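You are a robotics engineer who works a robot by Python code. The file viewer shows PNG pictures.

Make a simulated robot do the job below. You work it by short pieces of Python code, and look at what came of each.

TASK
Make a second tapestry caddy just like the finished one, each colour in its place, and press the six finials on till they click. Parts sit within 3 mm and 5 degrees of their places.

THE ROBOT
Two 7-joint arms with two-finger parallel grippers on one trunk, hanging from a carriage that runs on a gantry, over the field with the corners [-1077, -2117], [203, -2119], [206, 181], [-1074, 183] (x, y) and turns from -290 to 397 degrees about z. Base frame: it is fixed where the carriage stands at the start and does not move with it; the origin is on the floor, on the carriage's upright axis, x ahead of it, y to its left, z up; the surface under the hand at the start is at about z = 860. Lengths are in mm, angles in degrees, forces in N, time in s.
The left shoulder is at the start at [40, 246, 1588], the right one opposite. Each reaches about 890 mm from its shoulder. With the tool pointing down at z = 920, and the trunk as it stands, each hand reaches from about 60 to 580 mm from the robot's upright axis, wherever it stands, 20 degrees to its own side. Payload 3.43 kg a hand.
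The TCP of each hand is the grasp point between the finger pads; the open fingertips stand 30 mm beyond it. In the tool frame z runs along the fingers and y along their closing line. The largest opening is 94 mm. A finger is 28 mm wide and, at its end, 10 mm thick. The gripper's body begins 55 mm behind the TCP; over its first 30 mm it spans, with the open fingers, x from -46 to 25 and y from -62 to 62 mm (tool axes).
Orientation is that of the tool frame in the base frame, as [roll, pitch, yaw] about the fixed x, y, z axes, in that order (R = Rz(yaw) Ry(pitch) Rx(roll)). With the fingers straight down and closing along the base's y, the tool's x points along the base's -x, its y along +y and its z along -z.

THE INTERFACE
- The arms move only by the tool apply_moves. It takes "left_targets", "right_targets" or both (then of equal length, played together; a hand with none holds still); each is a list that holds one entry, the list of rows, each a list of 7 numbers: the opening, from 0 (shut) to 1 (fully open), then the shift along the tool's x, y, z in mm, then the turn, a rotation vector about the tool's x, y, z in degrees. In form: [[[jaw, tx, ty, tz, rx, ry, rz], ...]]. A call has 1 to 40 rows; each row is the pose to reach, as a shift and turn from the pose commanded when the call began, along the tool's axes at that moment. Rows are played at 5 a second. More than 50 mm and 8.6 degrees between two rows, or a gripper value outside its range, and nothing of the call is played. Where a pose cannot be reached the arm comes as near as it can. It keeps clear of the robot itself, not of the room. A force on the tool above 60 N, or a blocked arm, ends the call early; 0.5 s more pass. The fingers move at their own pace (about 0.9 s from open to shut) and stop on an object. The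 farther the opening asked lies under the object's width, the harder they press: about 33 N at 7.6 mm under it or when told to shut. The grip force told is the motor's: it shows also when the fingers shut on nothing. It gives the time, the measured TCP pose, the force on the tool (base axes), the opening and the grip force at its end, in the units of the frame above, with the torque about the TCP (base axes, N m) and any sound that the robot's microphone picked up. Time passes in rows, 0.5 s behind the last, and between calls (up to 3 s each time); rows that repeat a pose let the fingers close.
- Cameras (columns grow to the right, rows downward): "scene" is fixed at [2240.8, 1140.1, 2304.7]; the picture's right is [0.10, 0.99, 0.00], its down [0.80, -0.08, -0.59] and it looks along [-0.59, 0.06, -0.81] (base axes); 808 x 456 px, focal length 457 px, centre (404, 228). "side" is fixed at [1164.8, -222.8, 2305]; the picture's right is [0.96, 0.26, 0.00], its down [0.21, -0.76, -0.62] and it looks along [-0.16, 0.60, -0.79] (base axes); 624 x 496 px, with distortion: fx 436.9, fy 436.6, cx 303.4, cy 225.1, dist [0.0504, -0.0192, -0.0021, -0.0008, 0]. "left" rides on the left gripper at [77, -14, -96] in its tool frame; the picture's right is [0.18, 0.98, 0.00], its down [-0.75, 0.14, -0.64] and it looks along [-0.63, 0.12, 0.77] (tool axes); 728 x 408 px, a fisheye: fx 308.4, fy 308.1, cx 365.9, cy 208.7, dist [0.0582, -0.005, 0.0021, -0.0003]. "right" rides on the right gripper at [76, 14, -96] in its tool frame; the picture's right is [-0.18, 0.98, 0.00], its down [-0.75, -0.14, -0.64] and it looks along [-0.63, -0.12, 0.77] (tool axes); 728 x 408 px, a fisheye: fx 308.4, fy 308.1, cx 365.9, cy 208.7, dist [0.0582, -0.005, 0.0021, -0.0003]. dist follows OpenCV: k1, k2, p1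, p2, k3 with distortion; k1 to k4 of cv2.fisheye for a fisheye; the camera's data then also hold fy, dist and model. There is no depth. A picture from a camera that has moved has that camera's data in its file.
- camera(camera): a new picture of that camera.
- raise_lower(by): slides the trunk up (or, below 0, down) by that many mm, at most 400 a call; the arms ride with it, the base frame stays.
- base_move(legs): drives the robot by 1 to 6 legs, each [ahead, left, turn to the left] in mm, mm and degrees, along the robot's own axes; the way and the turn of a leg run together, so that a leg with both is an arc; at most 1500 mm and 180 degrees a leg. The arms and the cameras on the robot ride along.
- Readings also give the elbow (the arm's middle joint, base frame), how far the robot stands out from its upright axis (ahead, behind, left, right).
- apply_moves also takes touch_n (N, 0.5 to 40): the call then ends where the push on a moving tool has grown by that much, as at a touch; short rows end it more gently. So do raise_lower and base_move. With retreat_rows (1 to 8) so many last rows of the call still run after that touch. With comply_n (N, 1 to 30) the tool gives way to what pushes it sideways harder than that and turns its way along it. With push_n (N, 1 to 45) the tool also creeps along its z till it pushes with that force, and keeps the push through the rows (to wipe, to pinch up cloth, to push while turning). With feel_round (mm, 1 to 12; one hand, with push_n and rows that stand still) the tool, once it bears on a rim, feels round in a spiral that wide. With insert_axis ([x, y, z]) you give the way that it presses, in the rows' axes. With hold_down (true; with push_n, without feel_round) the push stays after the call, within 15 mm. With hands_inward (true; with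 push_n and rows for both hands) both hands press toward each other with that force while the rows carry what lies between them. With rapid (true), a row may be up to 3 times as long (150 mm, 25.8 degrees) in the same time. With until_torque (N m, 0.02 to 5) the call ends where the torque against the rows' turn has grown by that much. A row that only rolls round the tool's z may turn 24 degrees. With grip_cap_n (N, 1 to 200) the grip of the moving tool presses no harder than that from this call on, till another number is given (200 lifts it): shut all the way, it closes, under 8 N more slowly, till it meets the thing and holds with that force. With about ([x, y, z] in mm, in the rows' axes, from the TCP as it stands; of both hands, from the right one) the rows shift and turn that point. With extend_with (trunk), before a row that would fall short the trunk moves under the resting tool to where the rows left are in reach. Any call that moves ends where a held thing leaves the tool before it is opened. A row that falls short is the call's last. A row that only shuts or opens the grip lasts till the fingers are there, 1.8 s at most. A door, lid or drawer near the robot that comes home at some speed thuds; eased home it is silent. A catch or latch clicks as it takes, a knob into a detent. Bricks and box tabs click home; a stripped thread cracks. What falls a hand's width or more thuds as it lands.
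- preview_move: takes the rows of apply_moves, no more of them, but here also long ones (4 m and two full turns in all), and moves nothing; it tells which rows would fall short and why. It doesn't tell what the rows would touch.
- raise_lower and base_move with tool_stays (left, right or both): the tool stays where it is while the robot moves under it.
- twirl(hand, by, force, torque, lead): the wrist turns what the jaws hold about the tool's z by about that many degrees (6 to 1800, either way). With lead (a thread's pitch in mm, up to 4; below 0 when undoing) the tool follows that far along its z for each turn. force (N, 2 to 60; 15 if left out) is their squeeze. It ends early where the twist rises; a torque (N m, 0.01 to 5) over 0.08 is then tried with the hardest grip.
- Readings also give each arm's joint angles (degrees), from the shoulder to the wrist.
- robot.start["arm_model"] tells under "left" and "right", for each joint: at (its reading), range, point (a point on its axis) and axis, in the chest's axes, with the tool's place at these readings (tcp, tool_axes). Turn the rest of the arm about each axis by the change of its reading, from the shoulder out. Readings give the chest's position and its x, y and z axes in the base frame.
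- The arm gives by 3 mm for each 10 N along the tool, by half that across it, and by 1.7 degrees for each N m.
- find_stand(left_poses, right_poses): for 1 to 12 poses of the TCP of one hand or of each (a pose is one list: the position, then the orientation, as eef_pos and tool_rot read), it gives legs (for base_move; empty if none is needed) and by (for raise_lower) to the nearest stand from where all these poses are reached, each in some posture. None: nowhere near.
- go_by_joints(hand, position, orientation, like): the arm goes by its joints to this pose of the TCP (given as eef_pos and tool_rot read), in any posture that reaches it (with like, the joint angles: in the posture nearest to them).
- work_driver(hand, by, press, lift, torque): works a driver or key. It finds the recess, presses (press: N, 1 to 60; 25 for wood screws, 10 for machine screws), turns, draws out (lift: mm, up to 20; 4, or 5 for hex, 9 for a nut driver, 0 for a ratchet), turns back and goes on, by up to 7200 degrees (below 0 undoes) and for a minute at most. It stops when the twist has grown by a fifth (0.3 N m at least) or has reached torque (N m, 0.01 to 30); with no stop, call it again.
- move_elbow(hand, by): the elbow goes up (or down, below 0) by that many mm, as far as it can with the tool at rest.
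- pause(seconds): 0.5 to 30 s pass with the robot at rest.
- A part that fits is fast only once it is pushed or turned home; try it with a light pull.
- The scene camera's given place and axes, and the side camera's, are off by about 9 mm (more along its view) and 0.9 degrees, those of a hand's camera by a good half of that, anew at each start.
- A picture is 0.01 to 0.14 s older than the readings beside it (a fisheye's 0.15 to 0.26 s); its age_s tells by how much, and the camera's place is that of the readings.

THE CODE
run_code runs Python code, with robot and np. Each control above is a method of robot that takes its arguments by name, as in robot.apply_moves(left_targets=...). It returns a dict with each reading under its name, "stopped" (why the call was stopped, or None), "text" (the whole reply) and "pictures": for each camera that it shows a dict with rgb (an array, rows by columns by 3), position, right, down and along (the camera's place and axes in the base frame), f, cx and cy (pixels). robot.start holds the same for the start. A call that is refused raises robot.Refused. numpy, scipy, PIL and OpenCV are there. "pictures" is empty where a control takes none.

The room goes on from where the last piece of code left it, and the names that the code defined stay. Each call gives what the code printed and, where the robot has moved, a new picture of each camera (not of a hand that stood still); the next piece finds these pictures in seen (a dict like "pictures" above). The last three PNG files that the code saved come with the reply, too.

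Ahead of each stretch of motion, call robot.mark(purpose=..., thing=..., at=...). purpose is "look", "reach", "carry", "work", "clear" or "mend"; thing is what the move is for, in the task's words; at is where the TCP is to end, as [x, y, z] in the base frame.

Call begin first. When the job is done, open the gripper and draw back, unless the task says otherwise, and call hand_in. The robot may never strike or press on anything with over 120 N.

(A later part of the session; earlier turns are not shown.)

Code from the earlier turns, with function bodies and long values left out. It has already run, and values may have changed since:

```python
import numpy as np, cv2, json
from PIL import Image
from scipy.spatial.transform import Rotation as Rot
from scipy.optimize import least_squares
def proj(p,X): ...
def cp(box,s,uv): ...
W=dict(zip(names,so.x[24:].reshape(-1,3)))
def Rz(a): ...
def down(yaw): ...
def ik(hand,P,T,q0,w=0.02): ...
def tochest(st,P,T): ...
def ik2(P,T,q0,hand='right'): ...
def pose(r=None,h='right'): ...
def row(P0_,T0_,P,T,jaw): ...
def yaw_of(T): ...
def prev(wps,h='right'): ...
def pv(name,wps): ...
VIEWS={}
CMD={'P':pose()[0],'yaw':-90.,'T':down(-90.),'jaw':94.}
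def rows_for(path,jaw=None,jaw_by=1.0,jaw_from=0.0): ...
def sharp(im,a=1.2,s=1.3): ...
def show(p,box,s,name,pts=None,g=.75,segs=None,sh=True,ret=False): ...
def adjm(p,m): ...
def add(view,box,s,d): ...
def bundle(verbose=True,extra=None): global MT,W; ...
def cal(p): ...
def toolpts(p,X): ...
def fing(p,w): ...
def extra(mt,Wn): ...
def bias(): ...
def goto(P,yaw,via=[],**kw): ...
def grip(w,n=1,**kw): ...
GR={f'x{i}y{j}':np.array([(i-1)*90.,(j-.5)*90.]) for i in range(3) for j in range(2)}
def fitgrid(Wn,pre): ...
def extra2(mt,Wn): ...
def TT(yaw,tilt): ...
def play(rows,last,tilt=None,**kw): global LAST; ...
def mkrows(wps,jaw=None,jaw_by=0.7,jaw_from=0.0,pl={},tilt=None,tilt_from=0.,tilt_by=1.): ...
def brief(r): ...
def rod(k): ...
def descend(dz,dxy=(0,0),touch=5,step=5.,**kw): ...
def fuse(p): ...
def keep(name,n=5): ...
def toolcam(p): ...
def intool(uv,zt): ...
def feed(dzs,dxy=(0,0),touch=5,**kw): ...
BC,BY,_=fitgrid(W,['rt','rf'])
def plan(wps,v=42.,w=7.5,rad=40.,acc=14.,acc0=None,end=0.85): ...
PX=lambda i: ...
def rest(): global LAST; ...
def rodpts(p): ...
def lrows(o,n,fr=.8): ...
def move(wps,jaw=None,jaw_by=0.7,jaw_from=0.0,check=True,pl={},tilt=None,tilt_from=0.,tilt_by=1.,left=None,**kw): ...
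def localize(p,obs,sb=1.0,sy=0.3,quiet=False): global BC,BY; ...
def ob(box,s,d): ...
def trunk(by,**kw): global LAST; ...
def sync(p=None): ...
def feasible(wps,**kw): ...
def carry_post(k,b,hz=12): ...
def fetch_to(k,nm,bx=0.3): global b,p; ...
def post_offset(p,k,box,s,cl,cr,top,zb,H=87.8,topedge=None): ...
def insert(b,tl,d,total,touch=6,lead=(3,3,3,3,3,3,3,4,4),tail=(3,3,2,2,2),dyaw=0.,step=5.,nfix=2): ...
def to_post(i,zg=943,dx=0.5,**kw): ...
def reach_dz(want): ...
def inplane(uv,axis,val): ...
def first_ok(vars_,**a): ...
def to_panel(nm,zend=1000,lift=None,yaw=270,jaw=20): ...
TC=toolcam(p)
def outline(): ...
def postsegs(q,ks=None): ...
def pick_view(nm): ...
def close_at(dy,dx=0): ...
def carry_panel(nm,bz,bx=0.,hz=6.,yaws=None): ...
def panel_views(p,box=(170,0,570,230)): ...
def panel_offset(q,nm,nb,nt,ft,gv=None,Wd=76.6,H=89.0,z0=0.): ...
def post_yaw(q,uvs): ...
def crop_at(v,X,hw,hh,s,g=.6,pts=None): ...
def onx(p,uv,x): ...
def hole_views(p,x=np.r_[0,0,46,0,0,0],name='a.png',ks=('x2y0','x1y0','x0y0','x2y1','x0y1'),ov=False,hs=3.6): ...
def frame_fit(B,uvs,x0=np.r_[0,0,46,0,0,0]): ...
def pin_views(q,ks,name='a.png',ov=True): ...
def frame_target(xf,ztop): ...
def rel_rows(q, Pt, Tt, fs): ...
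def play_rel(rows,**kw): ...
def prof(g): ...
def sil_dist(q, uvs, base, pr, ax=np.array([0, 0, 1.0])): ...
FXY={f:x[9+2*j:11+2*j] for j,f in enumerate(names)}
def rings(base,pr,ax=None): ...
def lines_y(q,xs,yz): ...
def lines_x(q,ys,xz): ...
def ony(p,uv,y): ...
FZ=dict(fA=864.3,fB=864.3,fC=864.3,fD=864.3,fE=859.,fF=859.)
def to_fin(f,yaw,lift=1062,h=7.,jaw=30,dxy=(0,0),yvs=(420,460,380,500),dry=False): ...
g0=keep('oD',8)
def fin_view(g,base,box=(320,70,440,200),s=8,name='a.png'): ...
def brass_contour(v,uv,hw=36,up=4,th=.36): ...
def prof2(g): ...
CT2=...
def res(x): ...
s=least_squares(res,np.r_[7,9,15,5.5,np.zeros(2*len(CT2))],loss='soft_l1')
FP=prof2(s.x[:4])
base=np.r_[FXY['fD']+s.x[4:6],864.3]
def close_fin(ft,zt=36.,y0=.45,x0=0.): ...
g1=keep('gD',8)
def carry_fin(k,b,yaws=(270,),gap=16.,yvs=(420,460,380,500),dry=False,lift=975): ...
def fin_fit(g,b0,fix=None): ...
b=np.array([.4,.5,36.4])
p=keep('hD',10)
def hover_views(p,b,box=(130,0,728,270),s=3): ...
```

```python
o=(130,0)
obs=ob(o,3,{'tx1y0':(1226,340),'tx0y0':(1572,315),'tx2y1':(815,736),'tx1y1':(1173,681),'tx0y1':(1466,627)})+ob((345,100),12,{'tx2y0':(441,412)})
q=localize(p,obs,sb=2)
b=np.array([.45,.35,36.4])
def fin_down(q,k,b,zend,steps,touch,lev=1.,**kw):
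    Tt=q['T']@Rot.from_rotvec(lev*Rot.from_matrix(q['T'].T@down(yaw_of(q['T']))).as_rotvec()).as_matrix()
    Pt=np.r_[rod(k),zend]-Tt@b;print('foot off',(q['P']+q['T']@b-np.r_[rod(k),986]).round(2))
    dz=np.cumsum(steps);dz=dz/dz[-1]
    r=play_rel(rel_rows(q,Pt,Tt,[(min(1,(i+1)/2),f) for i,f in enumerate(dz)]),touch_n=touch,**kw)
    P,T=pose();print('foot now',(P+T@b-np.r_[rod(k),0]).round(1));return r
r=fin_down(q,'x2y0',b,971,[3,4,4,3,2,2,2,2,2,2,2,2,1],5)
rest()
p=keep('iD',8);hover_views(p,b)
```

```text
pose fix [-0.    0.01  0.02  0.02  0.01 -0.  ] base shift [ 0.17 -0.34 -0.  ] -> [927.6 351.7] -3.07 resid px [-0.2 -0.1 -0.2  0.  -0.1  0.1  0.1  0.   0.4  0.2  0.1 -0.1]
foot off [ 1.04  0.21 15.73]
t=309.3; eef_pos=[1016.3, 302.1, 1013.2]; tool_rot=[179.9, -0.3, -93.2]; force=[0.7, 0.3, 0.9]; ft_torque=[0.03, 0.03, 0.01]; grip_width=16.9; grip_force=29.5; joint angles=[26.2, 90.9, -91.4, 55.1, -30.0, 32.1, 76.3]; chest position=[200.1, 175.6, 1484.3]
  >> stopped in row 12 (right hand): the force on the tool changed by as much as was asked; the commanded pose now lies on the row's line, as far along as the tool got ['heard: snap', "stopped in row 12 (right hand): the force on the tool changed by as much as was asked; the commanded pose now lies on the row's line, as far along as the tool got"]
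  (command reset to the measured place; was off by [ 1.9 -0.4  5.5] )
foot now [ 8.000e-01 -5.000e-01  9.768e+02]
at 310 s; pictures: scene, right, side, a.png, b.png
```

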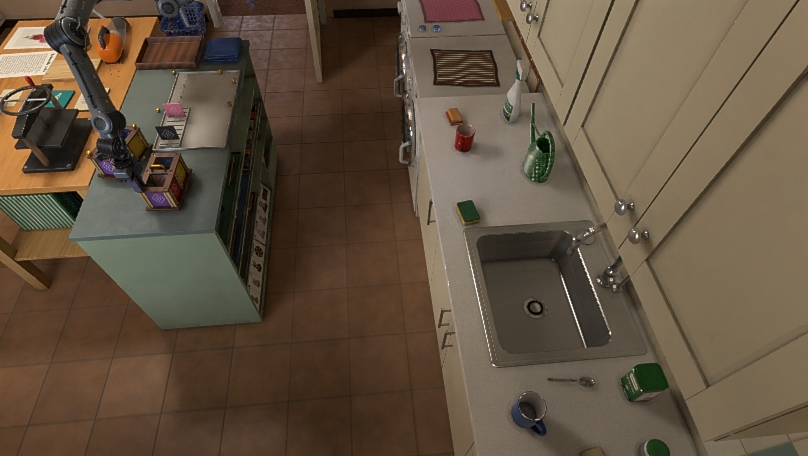

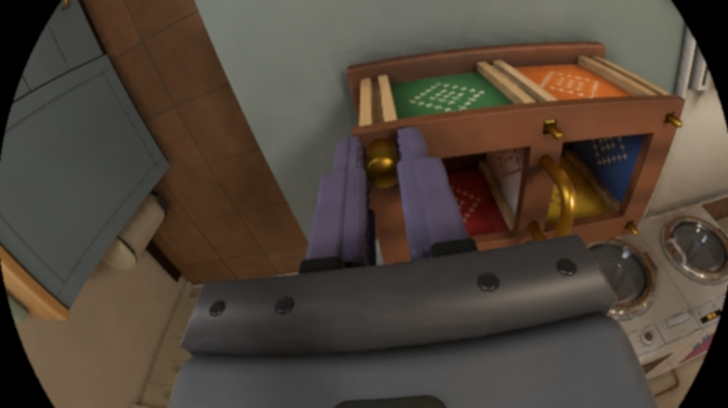

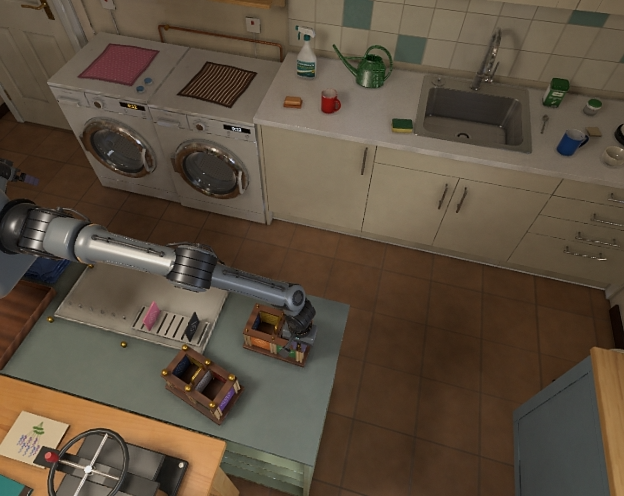

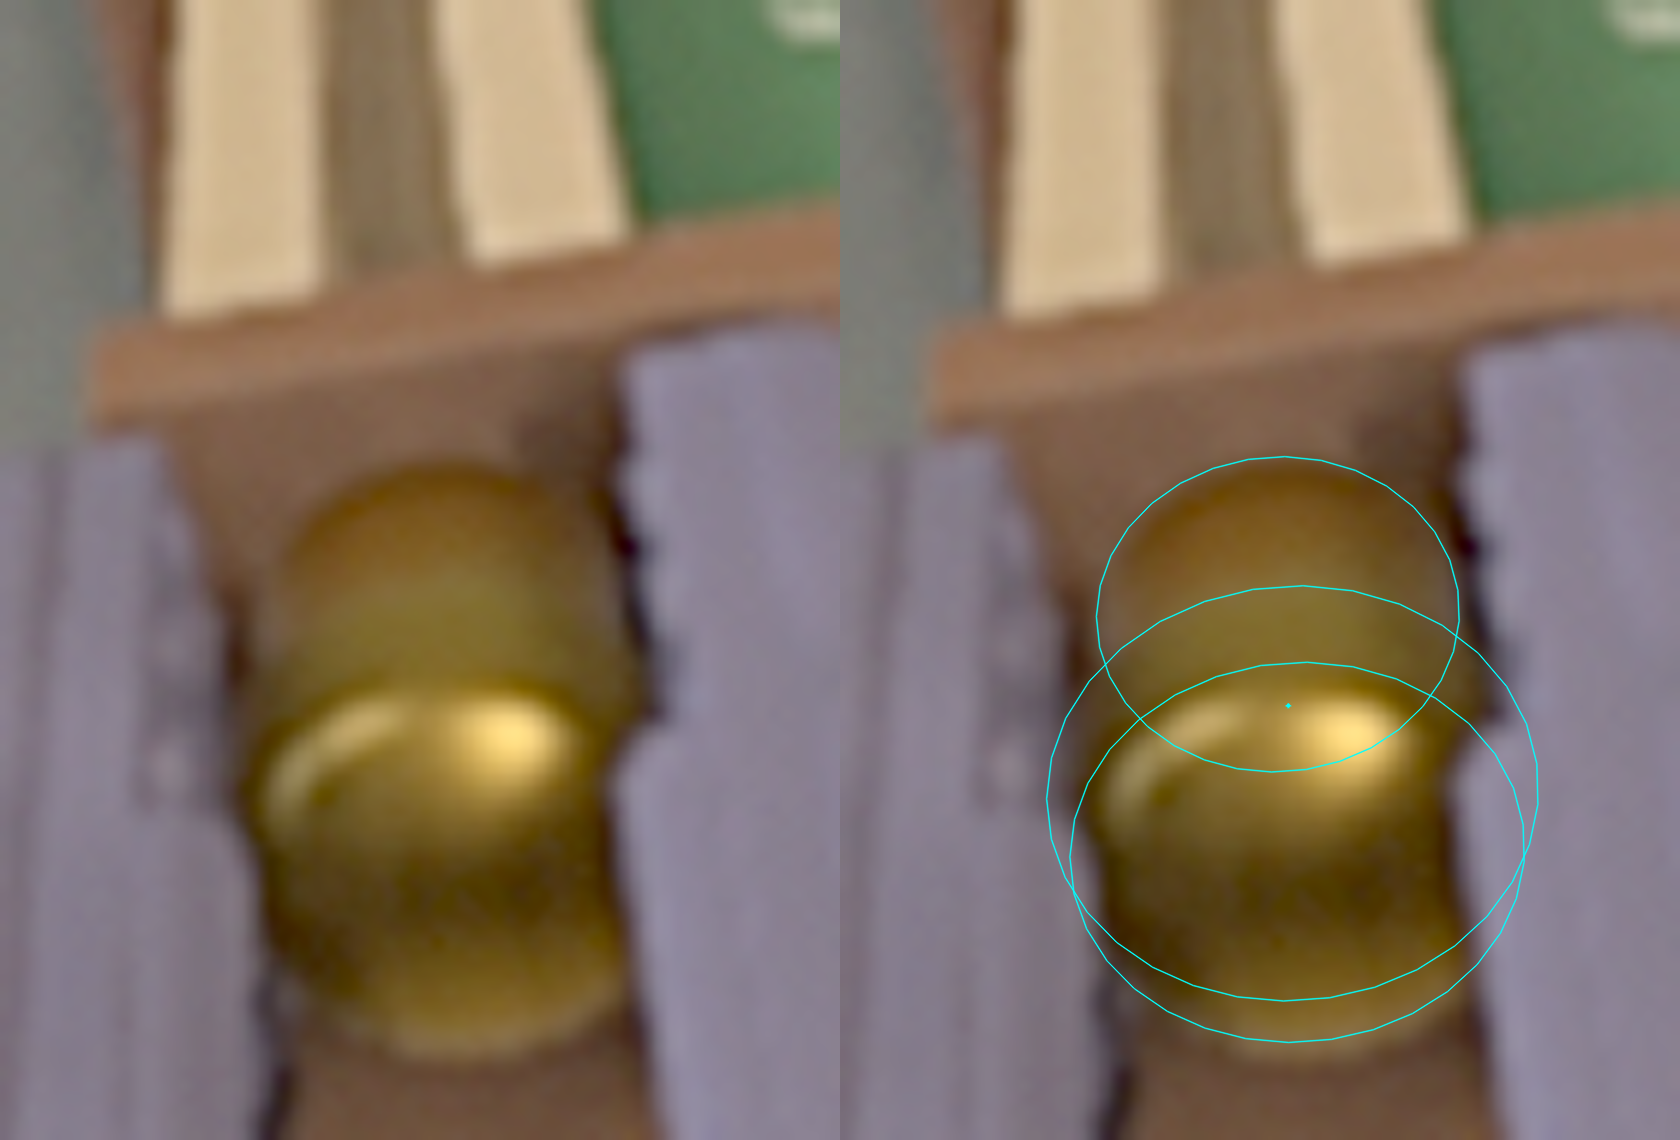

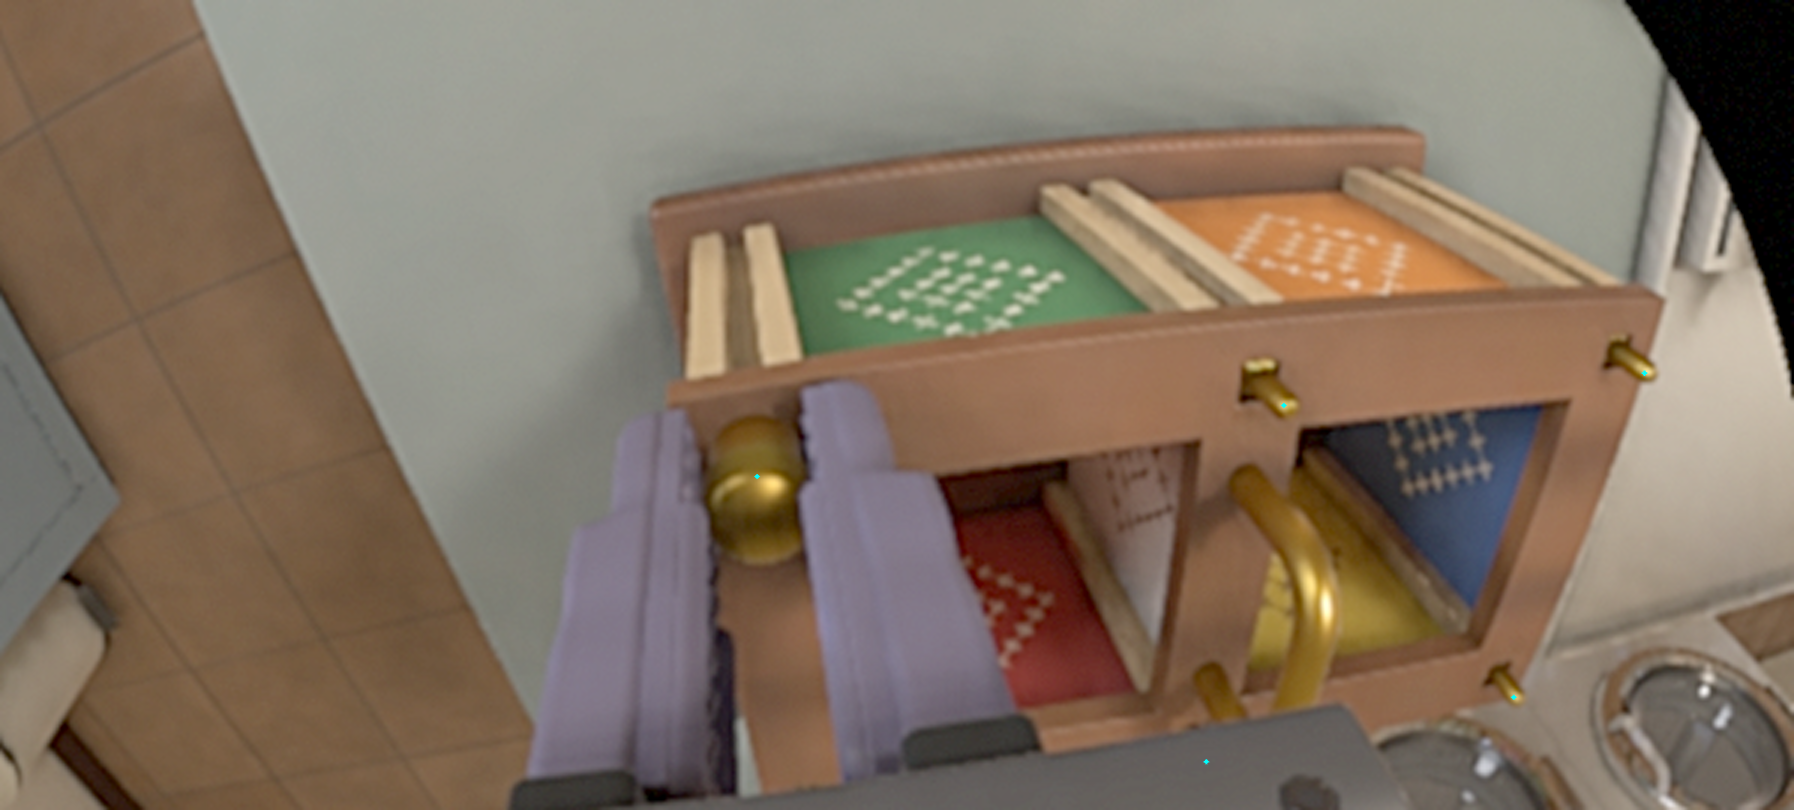

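```python
np.set_printoptions(suppress=True)
sync(p)
robot.mark(purpose="work",thing="finial pressed home and tried",at=[float(v) for v in CMD['P']])
z0=pose()[0][2]
r=play_rel([[0,0,0,dz,0,0,0] for dz in (2,4,4,4)])
print('sank',round(z0-pose()[0][2],2),[ (k,r[k]) for k in r if 'mean' in k])
r=play_rel([[0,0,0,dz,0,0,0] for dz in (-3,-5.2,-5.2,-5.2)])
print('rose',round(pose()[0][2]-z0,2),[ (k,r[k]) for k in r if 'mean' in k])
p2=keep('iD2',8);hover_views(p2,b)
```

```text
t=310.6; eef_pos=[1016.4, 302.1, 1013.2]; tool_rot=[179.8, -0.2, -93.4]; force=[-4.7, -0.6, 10.8]; ft_torque=[0.01, 0.1, 0.03]; grip_width=16.9; grip_force=29.6; joint angles=[26.2, 90.8, -91.4, 54.9, -30.0, 32.4, 76.3]; chest position=[200.3, 175.7, 1484.5]
  meas-cmd [ 0.8 -0.1  3.8]
sank 0.0 [('left_mean force', [-0.11, 0.14, -0.07]), ('right_mean force', [-5.35, -0.37, 11.46])]
t=311.5; eef_pos=[1016.2, 302.1, 1013.2]; tool_rot=[179.9, -0.2, -93.4]; force=[2.4, -0.2, -3.4]; ft_torque=[0.03, -0.03, -0.02]; grip_width=16.9; grip_force=30.2; joint angles=[26.2, 91.0, -91.3, 55.1, -30.0, 32.1, 76.3]; chest position=[200.0, 175.6, 1484.3]
  meas-cmd [ 0.6 -0.1 -1.4]
rose 0.0 [('left_mean force', [-0.05, -0.04, -0.01]), ('right_mean force', [1.63, 0.05, -3.21])]
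at 312 s; pictures: scene, side, a.png, b.png
```

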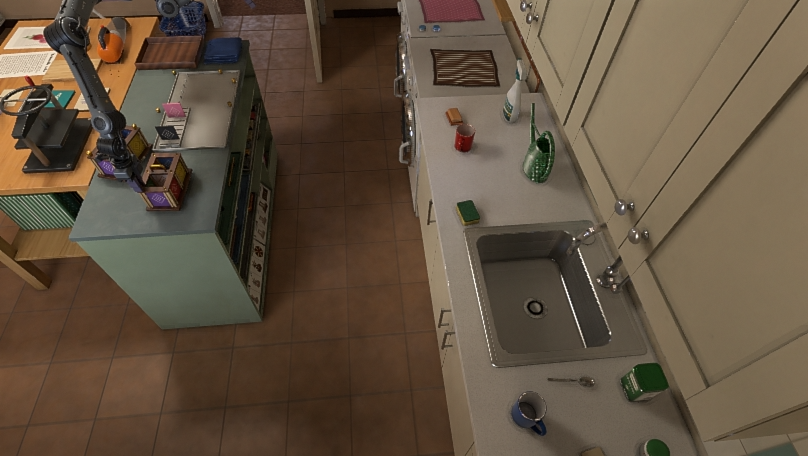

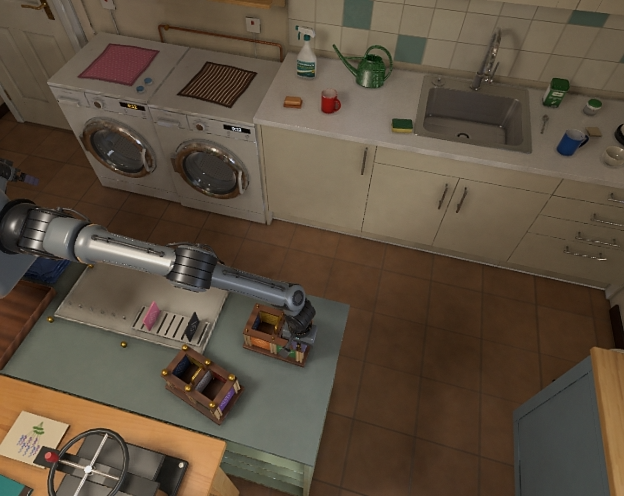

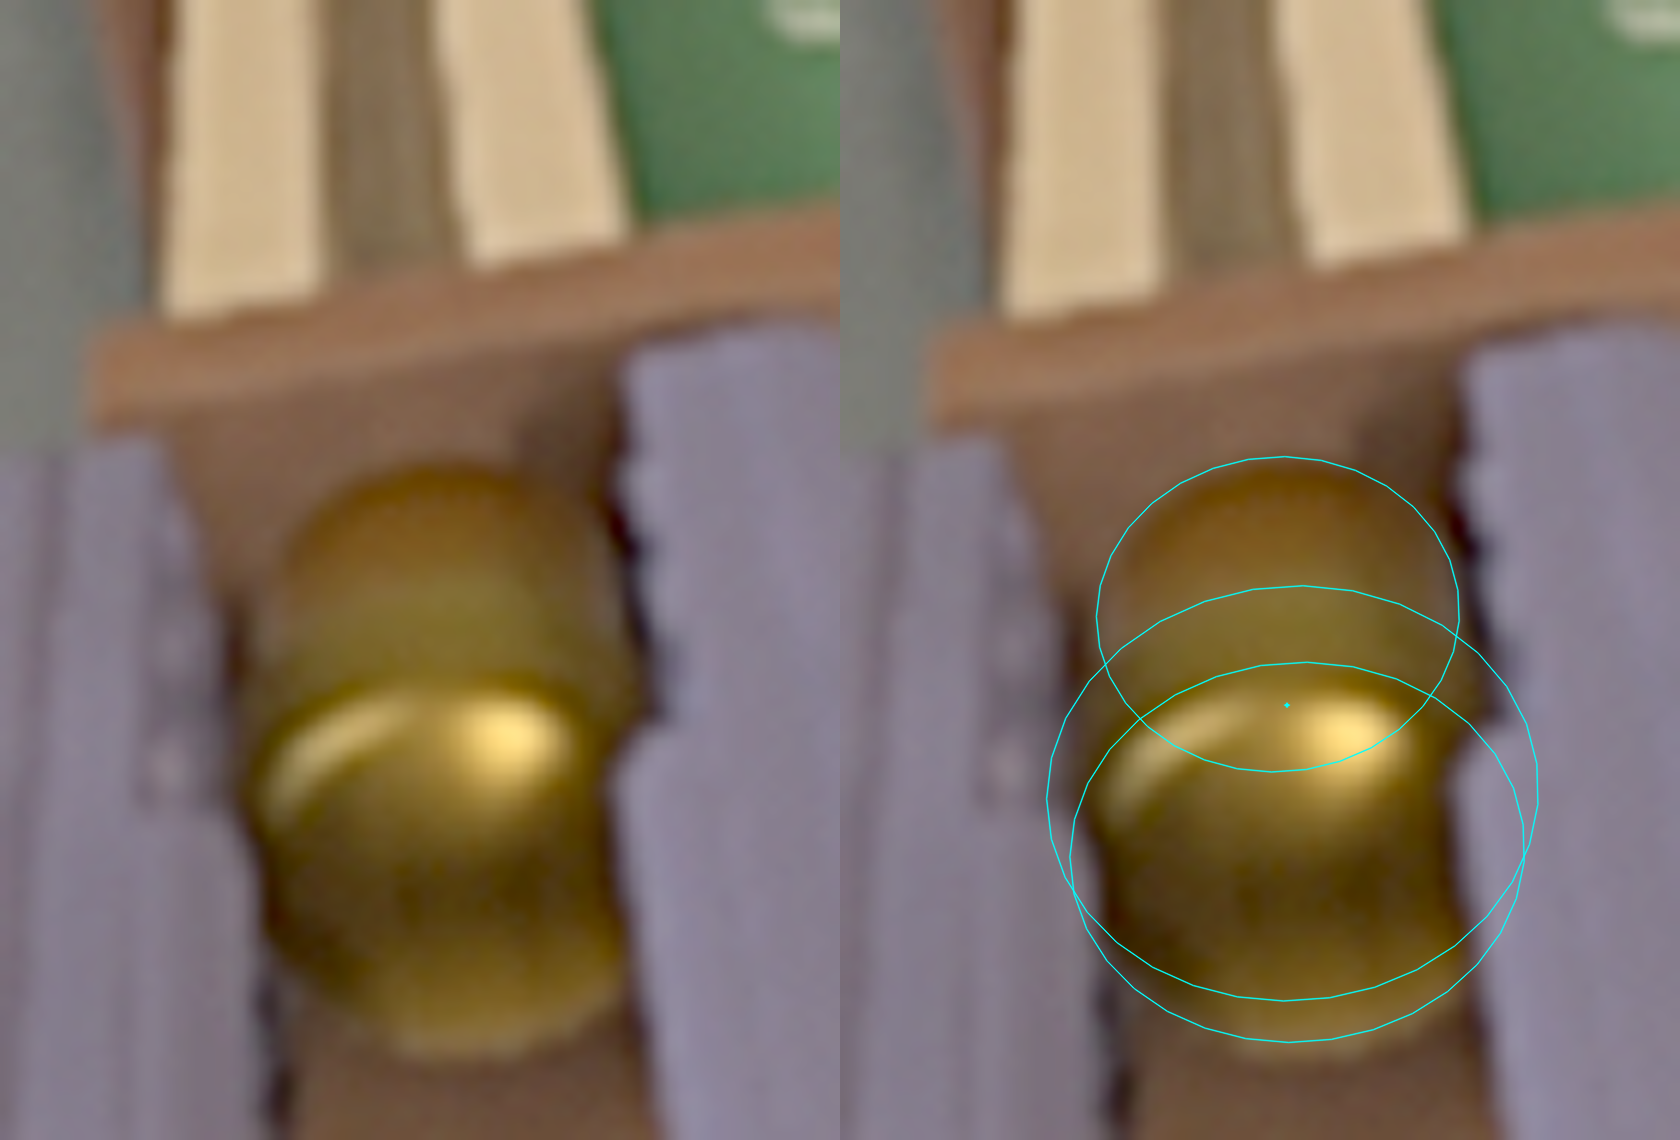

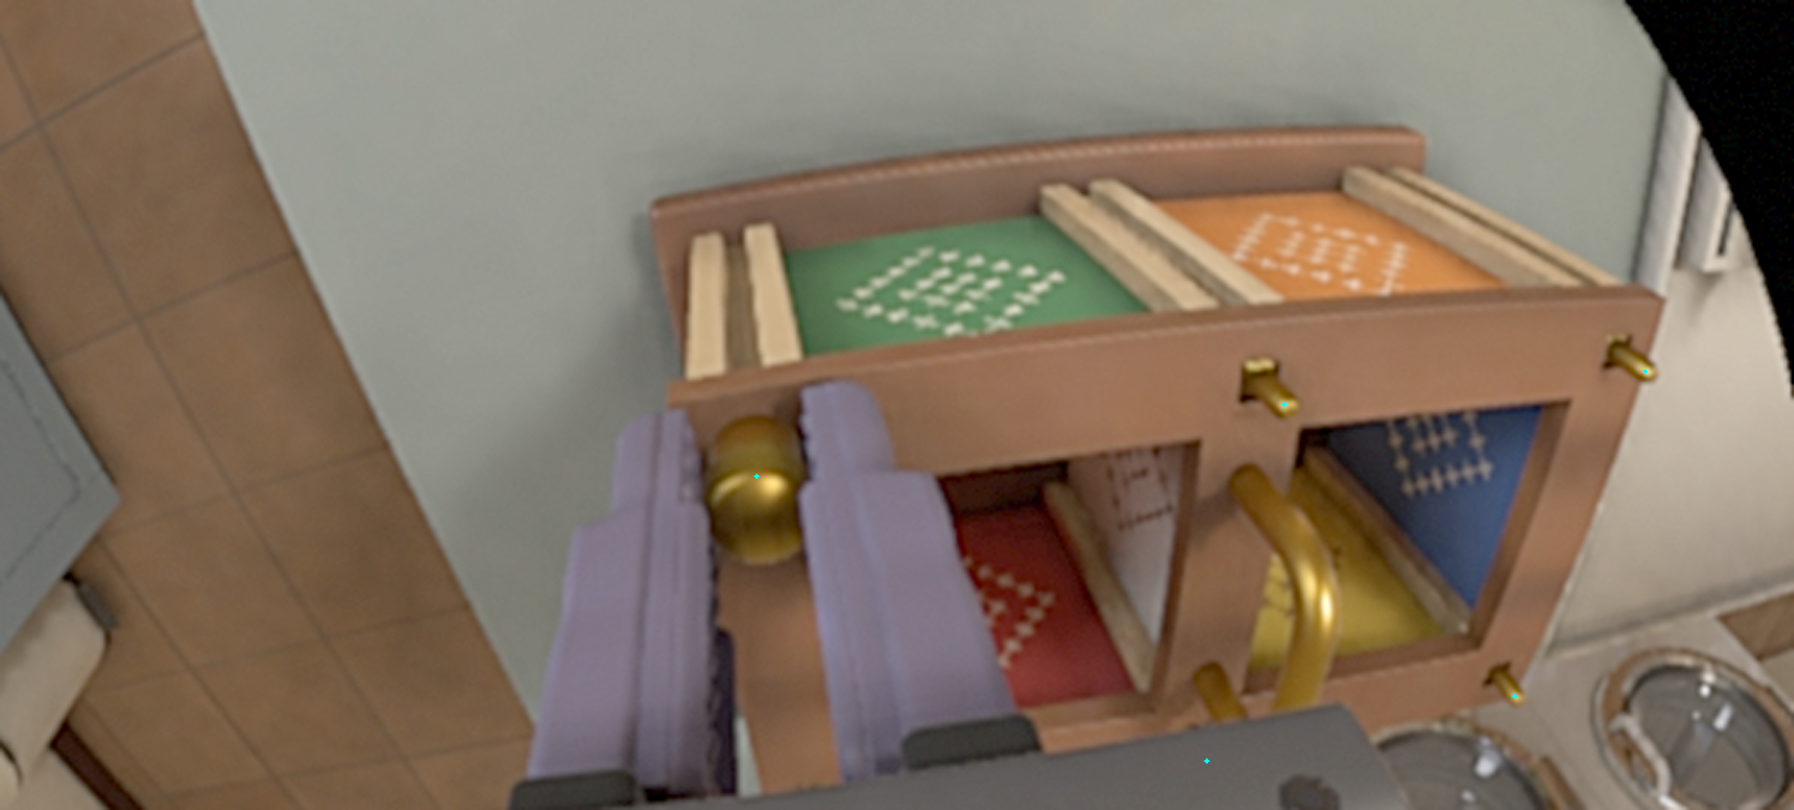

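```python
print(inplane([cp((320,70),8,(300,540))],1,.45-9).round(1),inplane([cp((320,70),8,(625,482))],1,.45+9).round(1))
print(proj(TC,[(14,-8.5,30),(14,9.5,30),(10,-8.5,30)]).round(1),cp((320,70),8,(300,540)),cp((320,70),8,(625,482)))
for f,yws in dict(fC=(-90,),fB=(-90,),fF=(-90,-180,0,-135),fE=(-90,-135,-180),fA=(-180,0)).items():
    for yw in yws:
        try: print(f,yw,end=' ');to_fin(f,yw,dry=True,yvs=(420,460,380,330,500))
        except RuntimeError as e: print('NO',str(e)[:400])
```

```text
[[14.9 -8.6 27.1]] [[23.5  9.4 10.1]]
[[357.7 135.8]
 [396.8 129.4]
 [359.4 143.3]] [357.0625 137.0625] [397.6875 129.8125]
fC -90 variant 0 [[1016.0, 302.0, 1062.0, -93.0], [711.0, 420.0, 1040.0, -92.0], [439.0, 514.0, 985.0, -90.0], [406.0, 526.0, 949.0, -90.0], [406.0, 526.0, 901.0, -90.0]]
fB -90 variant 0 [[1016.0, 302.0, 1062.0, -93.0], [621.0, 420.0, 1040.0, -92.0], [261.0, 514.0, 985.0, -90.0], [227.0, 523.0, 949.0, -90.0], [227.0, 523.0, 901.0, -90.0]]
fF -90 variant 0 [[1016.0, 302.0, 1062.0, -93.0], [720.0, 420.0, 1040.0, -92.0], [452.0, 221.0, 985.0, -90.0], [424.0, 200.0, 944.0, -90.0], [424.0, 200.0, 896.0, -90.0]]
fF -180 variant 2 [[1016.0, 302.0, 1062.0, -93.0], [720.0, 420.0, 1040.0, -115.0], [452.0, 221.0, 985.0, -158.0], [424.0, 200.0, 944.0, -180.0], [424.0, 200.0, 896.0, -180.0]]
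fF 0 variant 0 [[1016.0, 302.0, 1062.0, -93.0], [720.0, 420.0, 1040.0, -47.0], [452.0, 221.0, 985.0, 0.0], [424.0, 200.0, 944.0, 0.0], [424.0, 200.0, 896.0, 0.0]]
fF -135 variant 0 [[1016.0, 302.0, 1062.0, -93.0], [720.0, 420.0, 1040.0, -114.0], [452.0, 221.0, 985.0, -135.0], [424.0, 200.0, 944.0, -135.0], [424.0, 200.0, 896.0, -135.0]]
fE -90 NO right hand would fall short: row 19, 20, 21, 22, 23, 24, 25, 26, 27, 28, 29 (row 19: joint 5, 7 at its end (1 is at the shoulder); short by 46.0 mm and 0.0 degrees; another posture of the arm reaches the last pose; with extend_with the robot looks for a place from which the rows are in reach)
fE -135 NO right hand would fall short: row 17, 18, 19, 20, 21, 22, 23, 24, 25, 26, 27, 28, 29 (row 17: joint 5, 7 at its end (1 is at the shoulder); short by 32.0 mm and 1.0 degrees; another posture of the arm reaches the last pose; with extend_with the robot looks for a place from which the rows are in reach)
fE -180 NO right hand would fall short: row 15, 16, 17, 18, 19, 20, 21, 22, 23, 24, 25, 26, 27, 28, 29, 30 (row 15: joint 5, 7 at its end (1 is at the shoulder); short by 12.0 mm and 1.0 degrees; another posture of the arm reaches the last pose; with extend_with the robot looks for a place from which the rows are in reach)
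fA -180 NO right hand would fall short: row 16, 17, 18, 19, 20, 21, 22, 23, 24, 25, 26, 27, 28, 29 (row 16: joint 5, 7 at its end (1 is at the shoulder); short by 39.0 mm and 4.0 degrees; another posture of the arm reaches the last pose; with extend_with the robot looks for a place from which the rows are in reach)
fA 0 variant 0 [[1016.0, 302.0, 1062.0, -93.0], [581.0, 420.0, 1040.0, -47.0], [182.0, 445.0, 985.0, 0.0], [147.0, 447.0, 949.0, 0.0], [147.0, 447.0, 901.0, 0.0]]
at 312 s; pictures: scene, side
```

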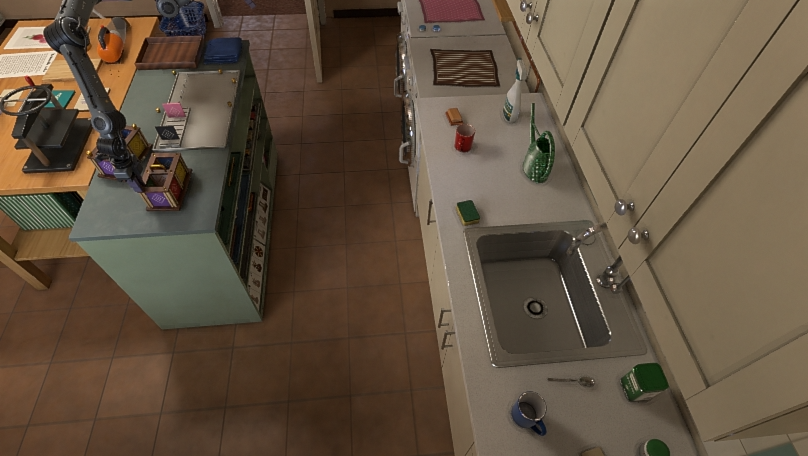

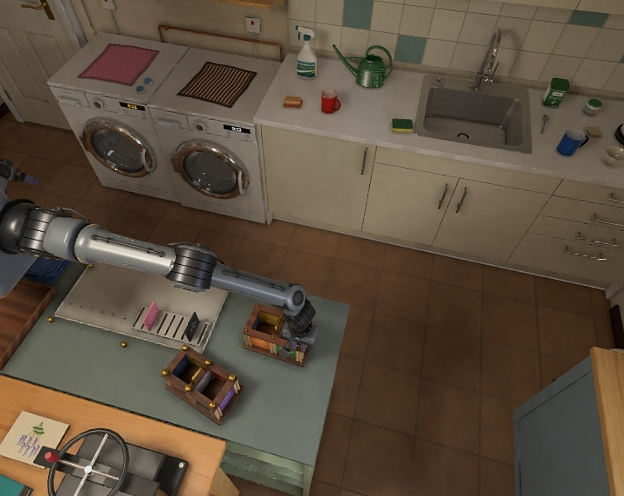

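```python
def fin_pick(f,name):
    g=keep(name,8);q=cal(g);b0=np.r_[FXY[f],FZ[f]];uv=brass_contour(g,proj(q,b0+[0,0,12])[0])
    s=least_squares(lambda y:sil_dist(q,uv,np.r_[y,FZ[f]],FP)/.2,FXY[f],loss='soft_l1');base=np.r_[s.x,FZ[f]]
    ft=g['T'].T@(base-g['P']);print('finial at',base.round(1),'in tool',ft.round(2),'rms mm',(.2*np.sqrt(np.mean(s.fun**2))).round(2))
    fin_view(g,base,box=(320,90,440,210));return base,ft
robot.mark(purpose="clear",thing="finial",at=[1016,302,1062])
grip(28)
to_fin('fC',-90,h=8.5,dxy=(0,-6),yvs=(440,420,480))
rest()
base,ft=fin_pick('fC','oC')
```

```text
t=312.3; eef_pos=[1015.9, 302.4, 1013.8]; tool_rot=[180.0, -0.1, -93.4]; force=[-0.6, 0.7, 0.8]; ft_torque=[0.03, 0.0, 0.01]; grip_width=28.1; grip_force=0.0; joint angles=[26.2, 91.1, -91.2, 55.3, -30.1, 32.0, 76.3]; chest position=[200.0, 175.6, 1484.4]
  meas-cmd [ 0.3  0.2 -0.8]
variant 0 [[1016.0, 302.0, 1062.0, -93.0], [711.0, 440.0, 1040.0, -92.0], [440.0, 511.0, 985.0, -90.0], [406.0, 520.0, 951.0, -90.0], [406.0, 520.0, 903.0, -90.0]]
t=316.7; eef_pos=[406.0, 521.3, 903.3]; tool_rot=[179.8, 0.1, -90.0]; force=[-0.8, -0.1, -0.4]; ft_torque=[-0.01, 0.02, 0.02]; grip_width=28.9; grip_force=0.0; joint angles=[38.8, 41.5, -79.8, 94.7, -63.6, -37.8, 130.4]; chest position=[198.8, 175.5, 1484.0]
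  meas-cmd [-0.2  1.7  0.5]
finial at [407.7 529.4 864.3] in tool [-8.34 -1.54 40.15] rms mm 2.87
at 317 s; pictures: scene, right, side, a.png
```

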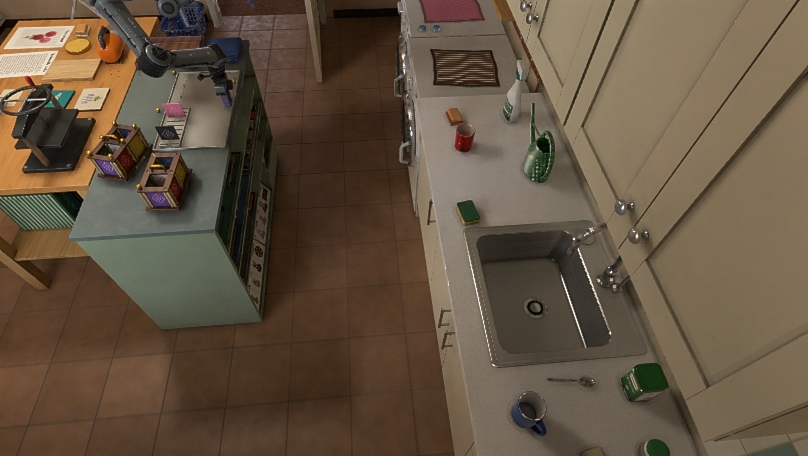

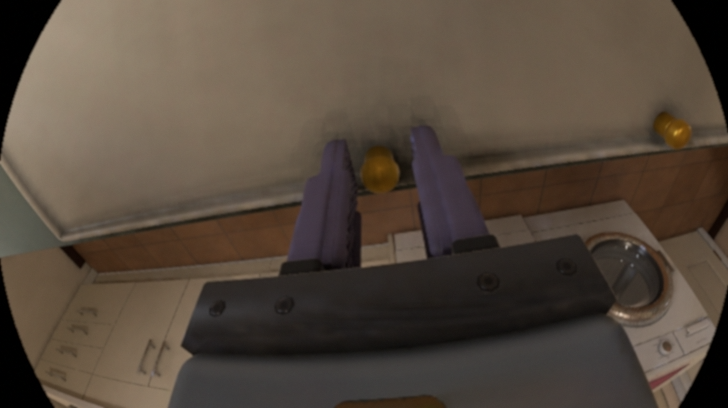

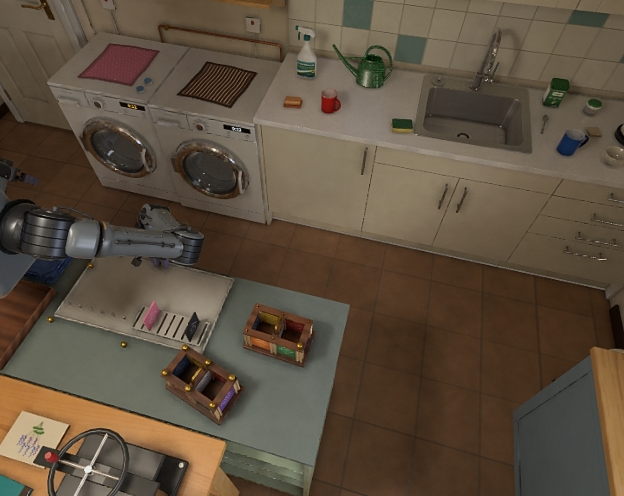

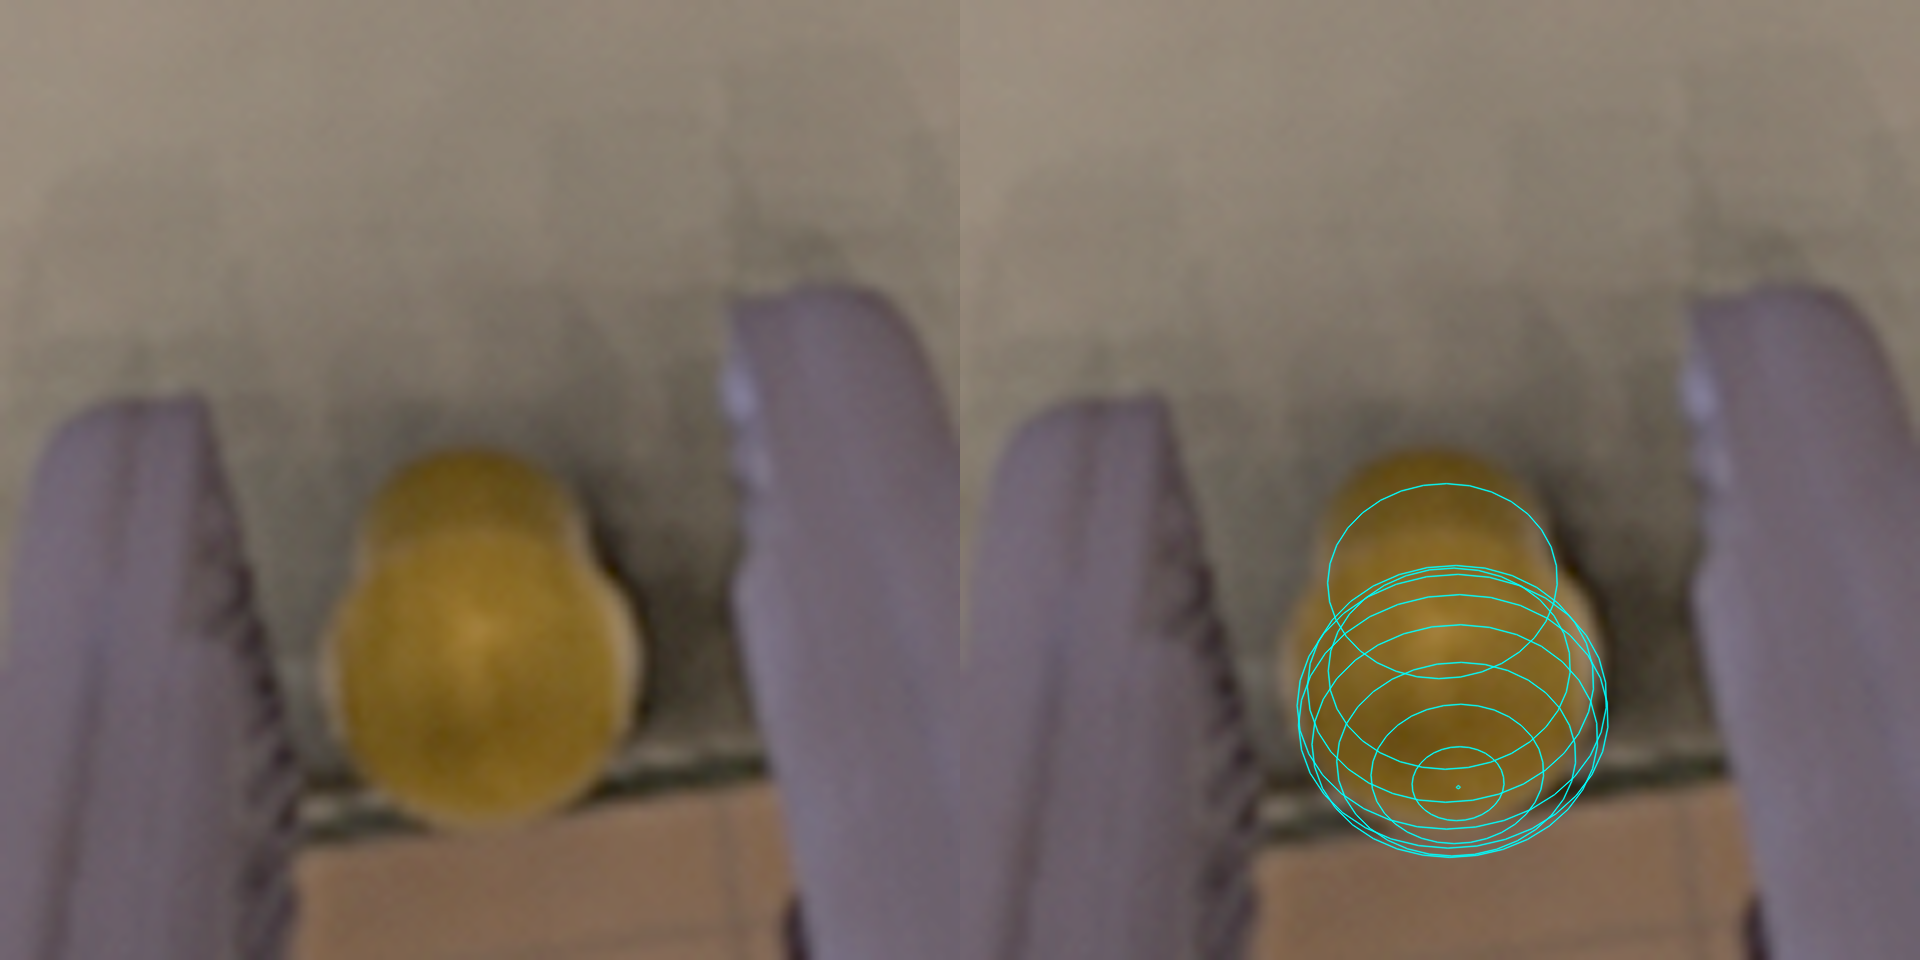

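```python
def brass_contour(v,uv,hw=34,up=4,th=.33):
    x0=int(np.clip(uv[0]-hw,0,728-2*hw));y0=int(np.clip(uv[1]-hw,0,408-2*hw))
    c=cv2.resize(v['rgb'][y0:y0+2*hw,x0:x0+2*hw],None,fx=up,fy=up,interpolation=cv2.INTER_CUBIC).astype(float)+1
    s=(c[...,1]-c[...,2])/(c[...,1]+c[...,2]);s=cv2.GaussianBlur(s,(0,0),2)
    m=cv2.morphologyEx((s>th).astype(np.uint8),cv2.MORPH_OPEN,np.ones((9,9),np.uint8))
    cs_,_=cv2.findContours(m,cv2.RETR_EXTERNAL,cv2.CHAIN_APPROX_NONE);k=max(cs_,key=cv2.contourArea)[:,0,:].astype(float)
    ok=(k.min(1)>2)&(k.max(1)<2*hw*up-3)
    return (k[ok][::4]+.5)/up-.5+[x0,y0]
def fin_pick(f,name,new=True):
    g=keep(name,8) if new else VIEWS[name];q=cal(g);b0=np.r_[FXY[f],FZ[f]];uv=brass_contour(g,proj(q,b0+[0,0,12])[0])
    s=least_squares(lambda y:np.r_[(sil_dist(q,uv,np.r_[y[:2],FZ[f]],FP)-y[2])/.2],np.r_[FXY[f],0],loss='soft_l1');base=np.r_[s.x[:2],FZ[f]]
    ft=g['T'].T@(base-g['P']);print('finial at',base.round(1),'in tool',ft.round(2),'rim',s.x[2].round(2),'rms mm',(.2*np.sqrt(np.mean(s.fun**2))).round(2),'P',g['P'].round(1))
    fin_view(g,base,box=(320,90,440,210));return base,ft
fin_pick('fD','oD',False)
base,ft=fin_pick('fC','oC',False)
```

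```text
finial at [349.2 420.8 864.3] in tool [ 1.6   0.86 38.95] rim -0.45 rms mm 0.33 P [350.3 422.3 903.3]
finial at [407.9 527.  864.3] in tool [-5.93 -1.79 40.15] rim -0.31 rms mm 0.42 P [406.3 520.9 904.4]
at 317 s; pictures: a.png
```

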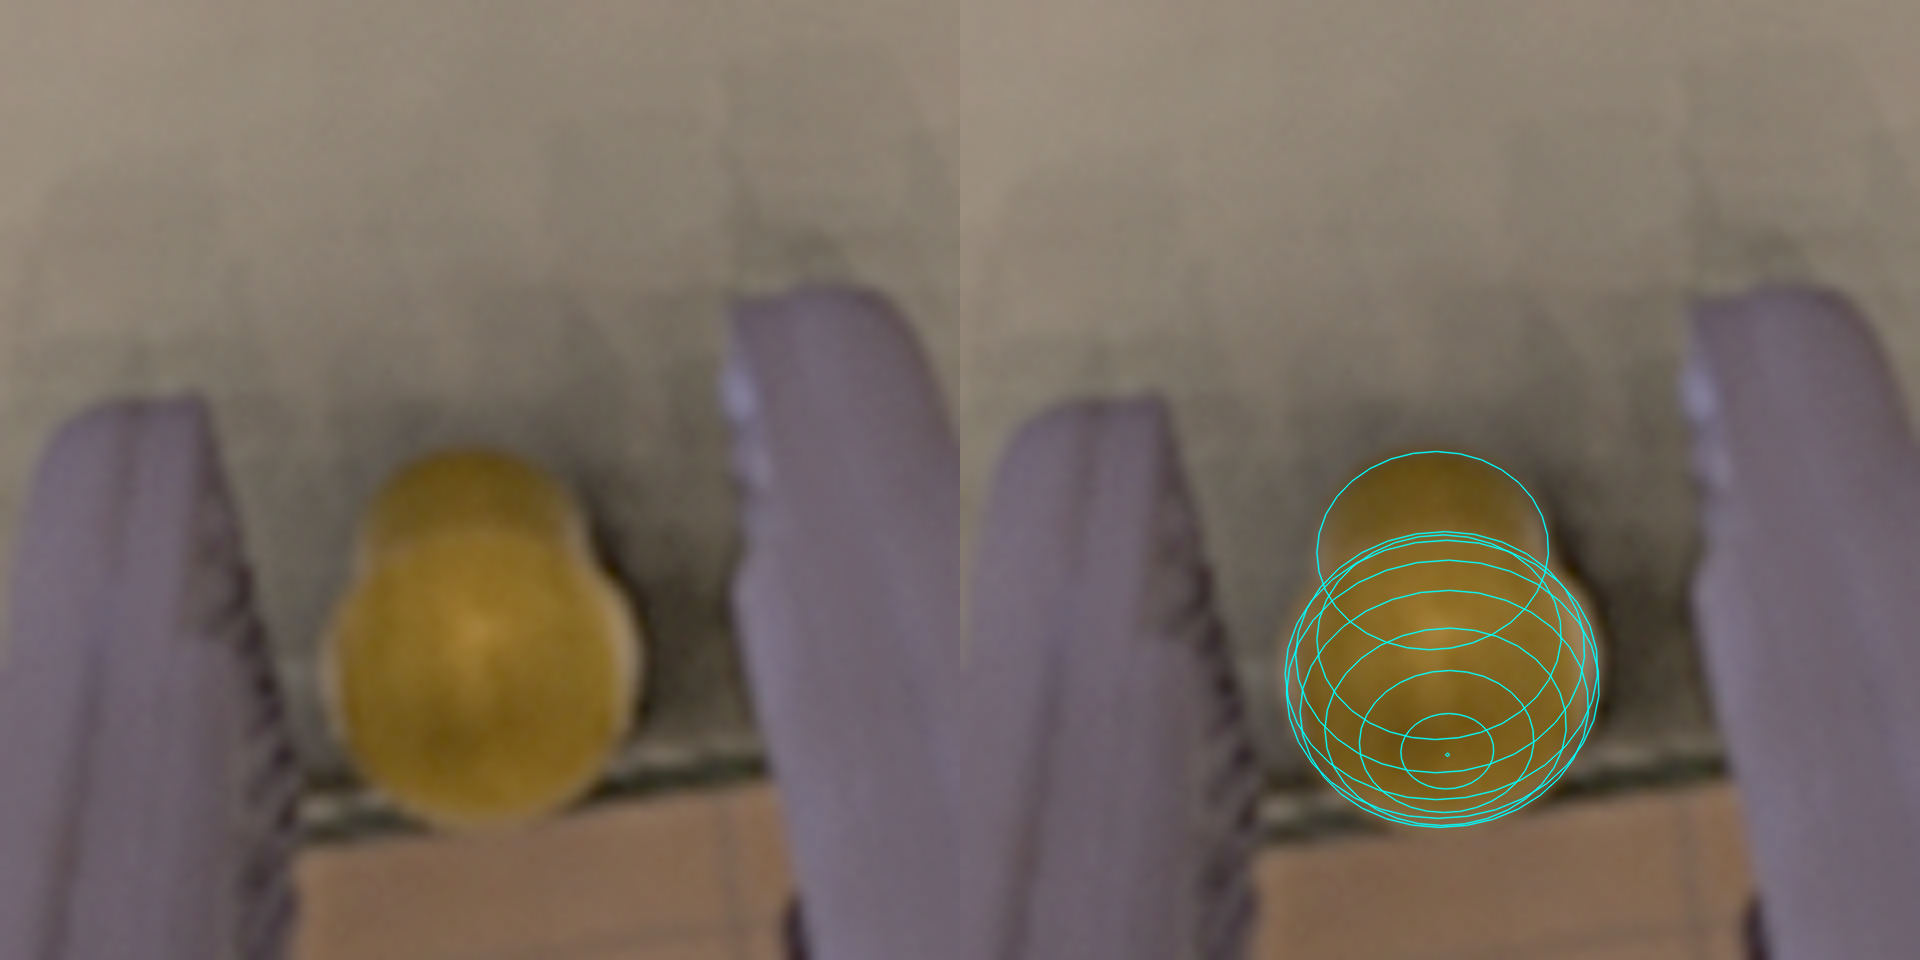

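```python
close_fin(ft,zt=38.,x0=-6.5)
g1=keep('gC',6);b=g1['T'].T@(base-g1['P']);print('foot in tool',b.round(2));b[1]=.4
fin_view(g1,base,box=(320,90,440,210),name='c.png')
carry_fin('x2y1',b,yvs=(470,440,500))
rest()
p=keep('hC',10)
def hover_views(p,b,box=(130,0,728,270),s=3):
    q=cal(p);bx=(345,105,415,200)
    a=show(q,bx,12,'',g=.55,ret=True);c=show(q,bx,12,'',g=.55,ret=True,segs=[proj(TC,b+(r*[1,1,-1])) for r in rings(np.zeros(3),FP[[0,3,5]])],pts=proj(q,[np.r_[rod(k),983.6] for k in GR]))
    Image.fromarray(np.hstack([a,c])).save('a.png')
    show(q,box,s,'b.png',g=.6,pts=proj(q,[np.r_[rod(k),983.6] for k in GR]))
hover_views(p,b)
```

```text
t=319.3; eef_pos=[409.1, 520.0, 901.0]; tool_rot=[179.8, 0.1, -90.0]; force=[-1.4, -0.1, -0.1]; ft_torque=[-0.02, -0.01, 0.0]; grip_width=16.8; grip_force=29.8; joint angles=[38.5, 41.9, -79.9, 94.7, -62.9, -37.8, 129.7]; chest position=[198.9, 175.5, 1484.0]
  meas-cmd [0.7 0.9 0.3]
foot in tool [-7.41  0.36 37.29]
variant 0 [[408.0, 519.0, 975.0, -90.0], [714.0, 470.0, 1055.0, -92.0], [950.0, 402.0, 1065.0, -93.0], [1020.0, 384.0, 1063.0, -93.0], [1020.0, 384.0, 1039.0, -93.0]]
t=324.2; eef_pos=[1019.9, 384.6, 1040.3]; tool_rot=[179.9, 0.3, -93.2]; force=[0.1, -0.1, -0.8]; ft_torque=[-0.01, 0.01, -0.01]; grip_width=16.8; grip_force=30.5; joint angles=[33.1, 81.8, -72.7, 38.9, -57.4, 24.7, 56.4]; chest position=[200.6, 176.8, 1485.6]
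  meas-cmd [-0.   0.2  1. ]
at 325 s; pictures: scene, right, side, c.png, a.png, b.png
```

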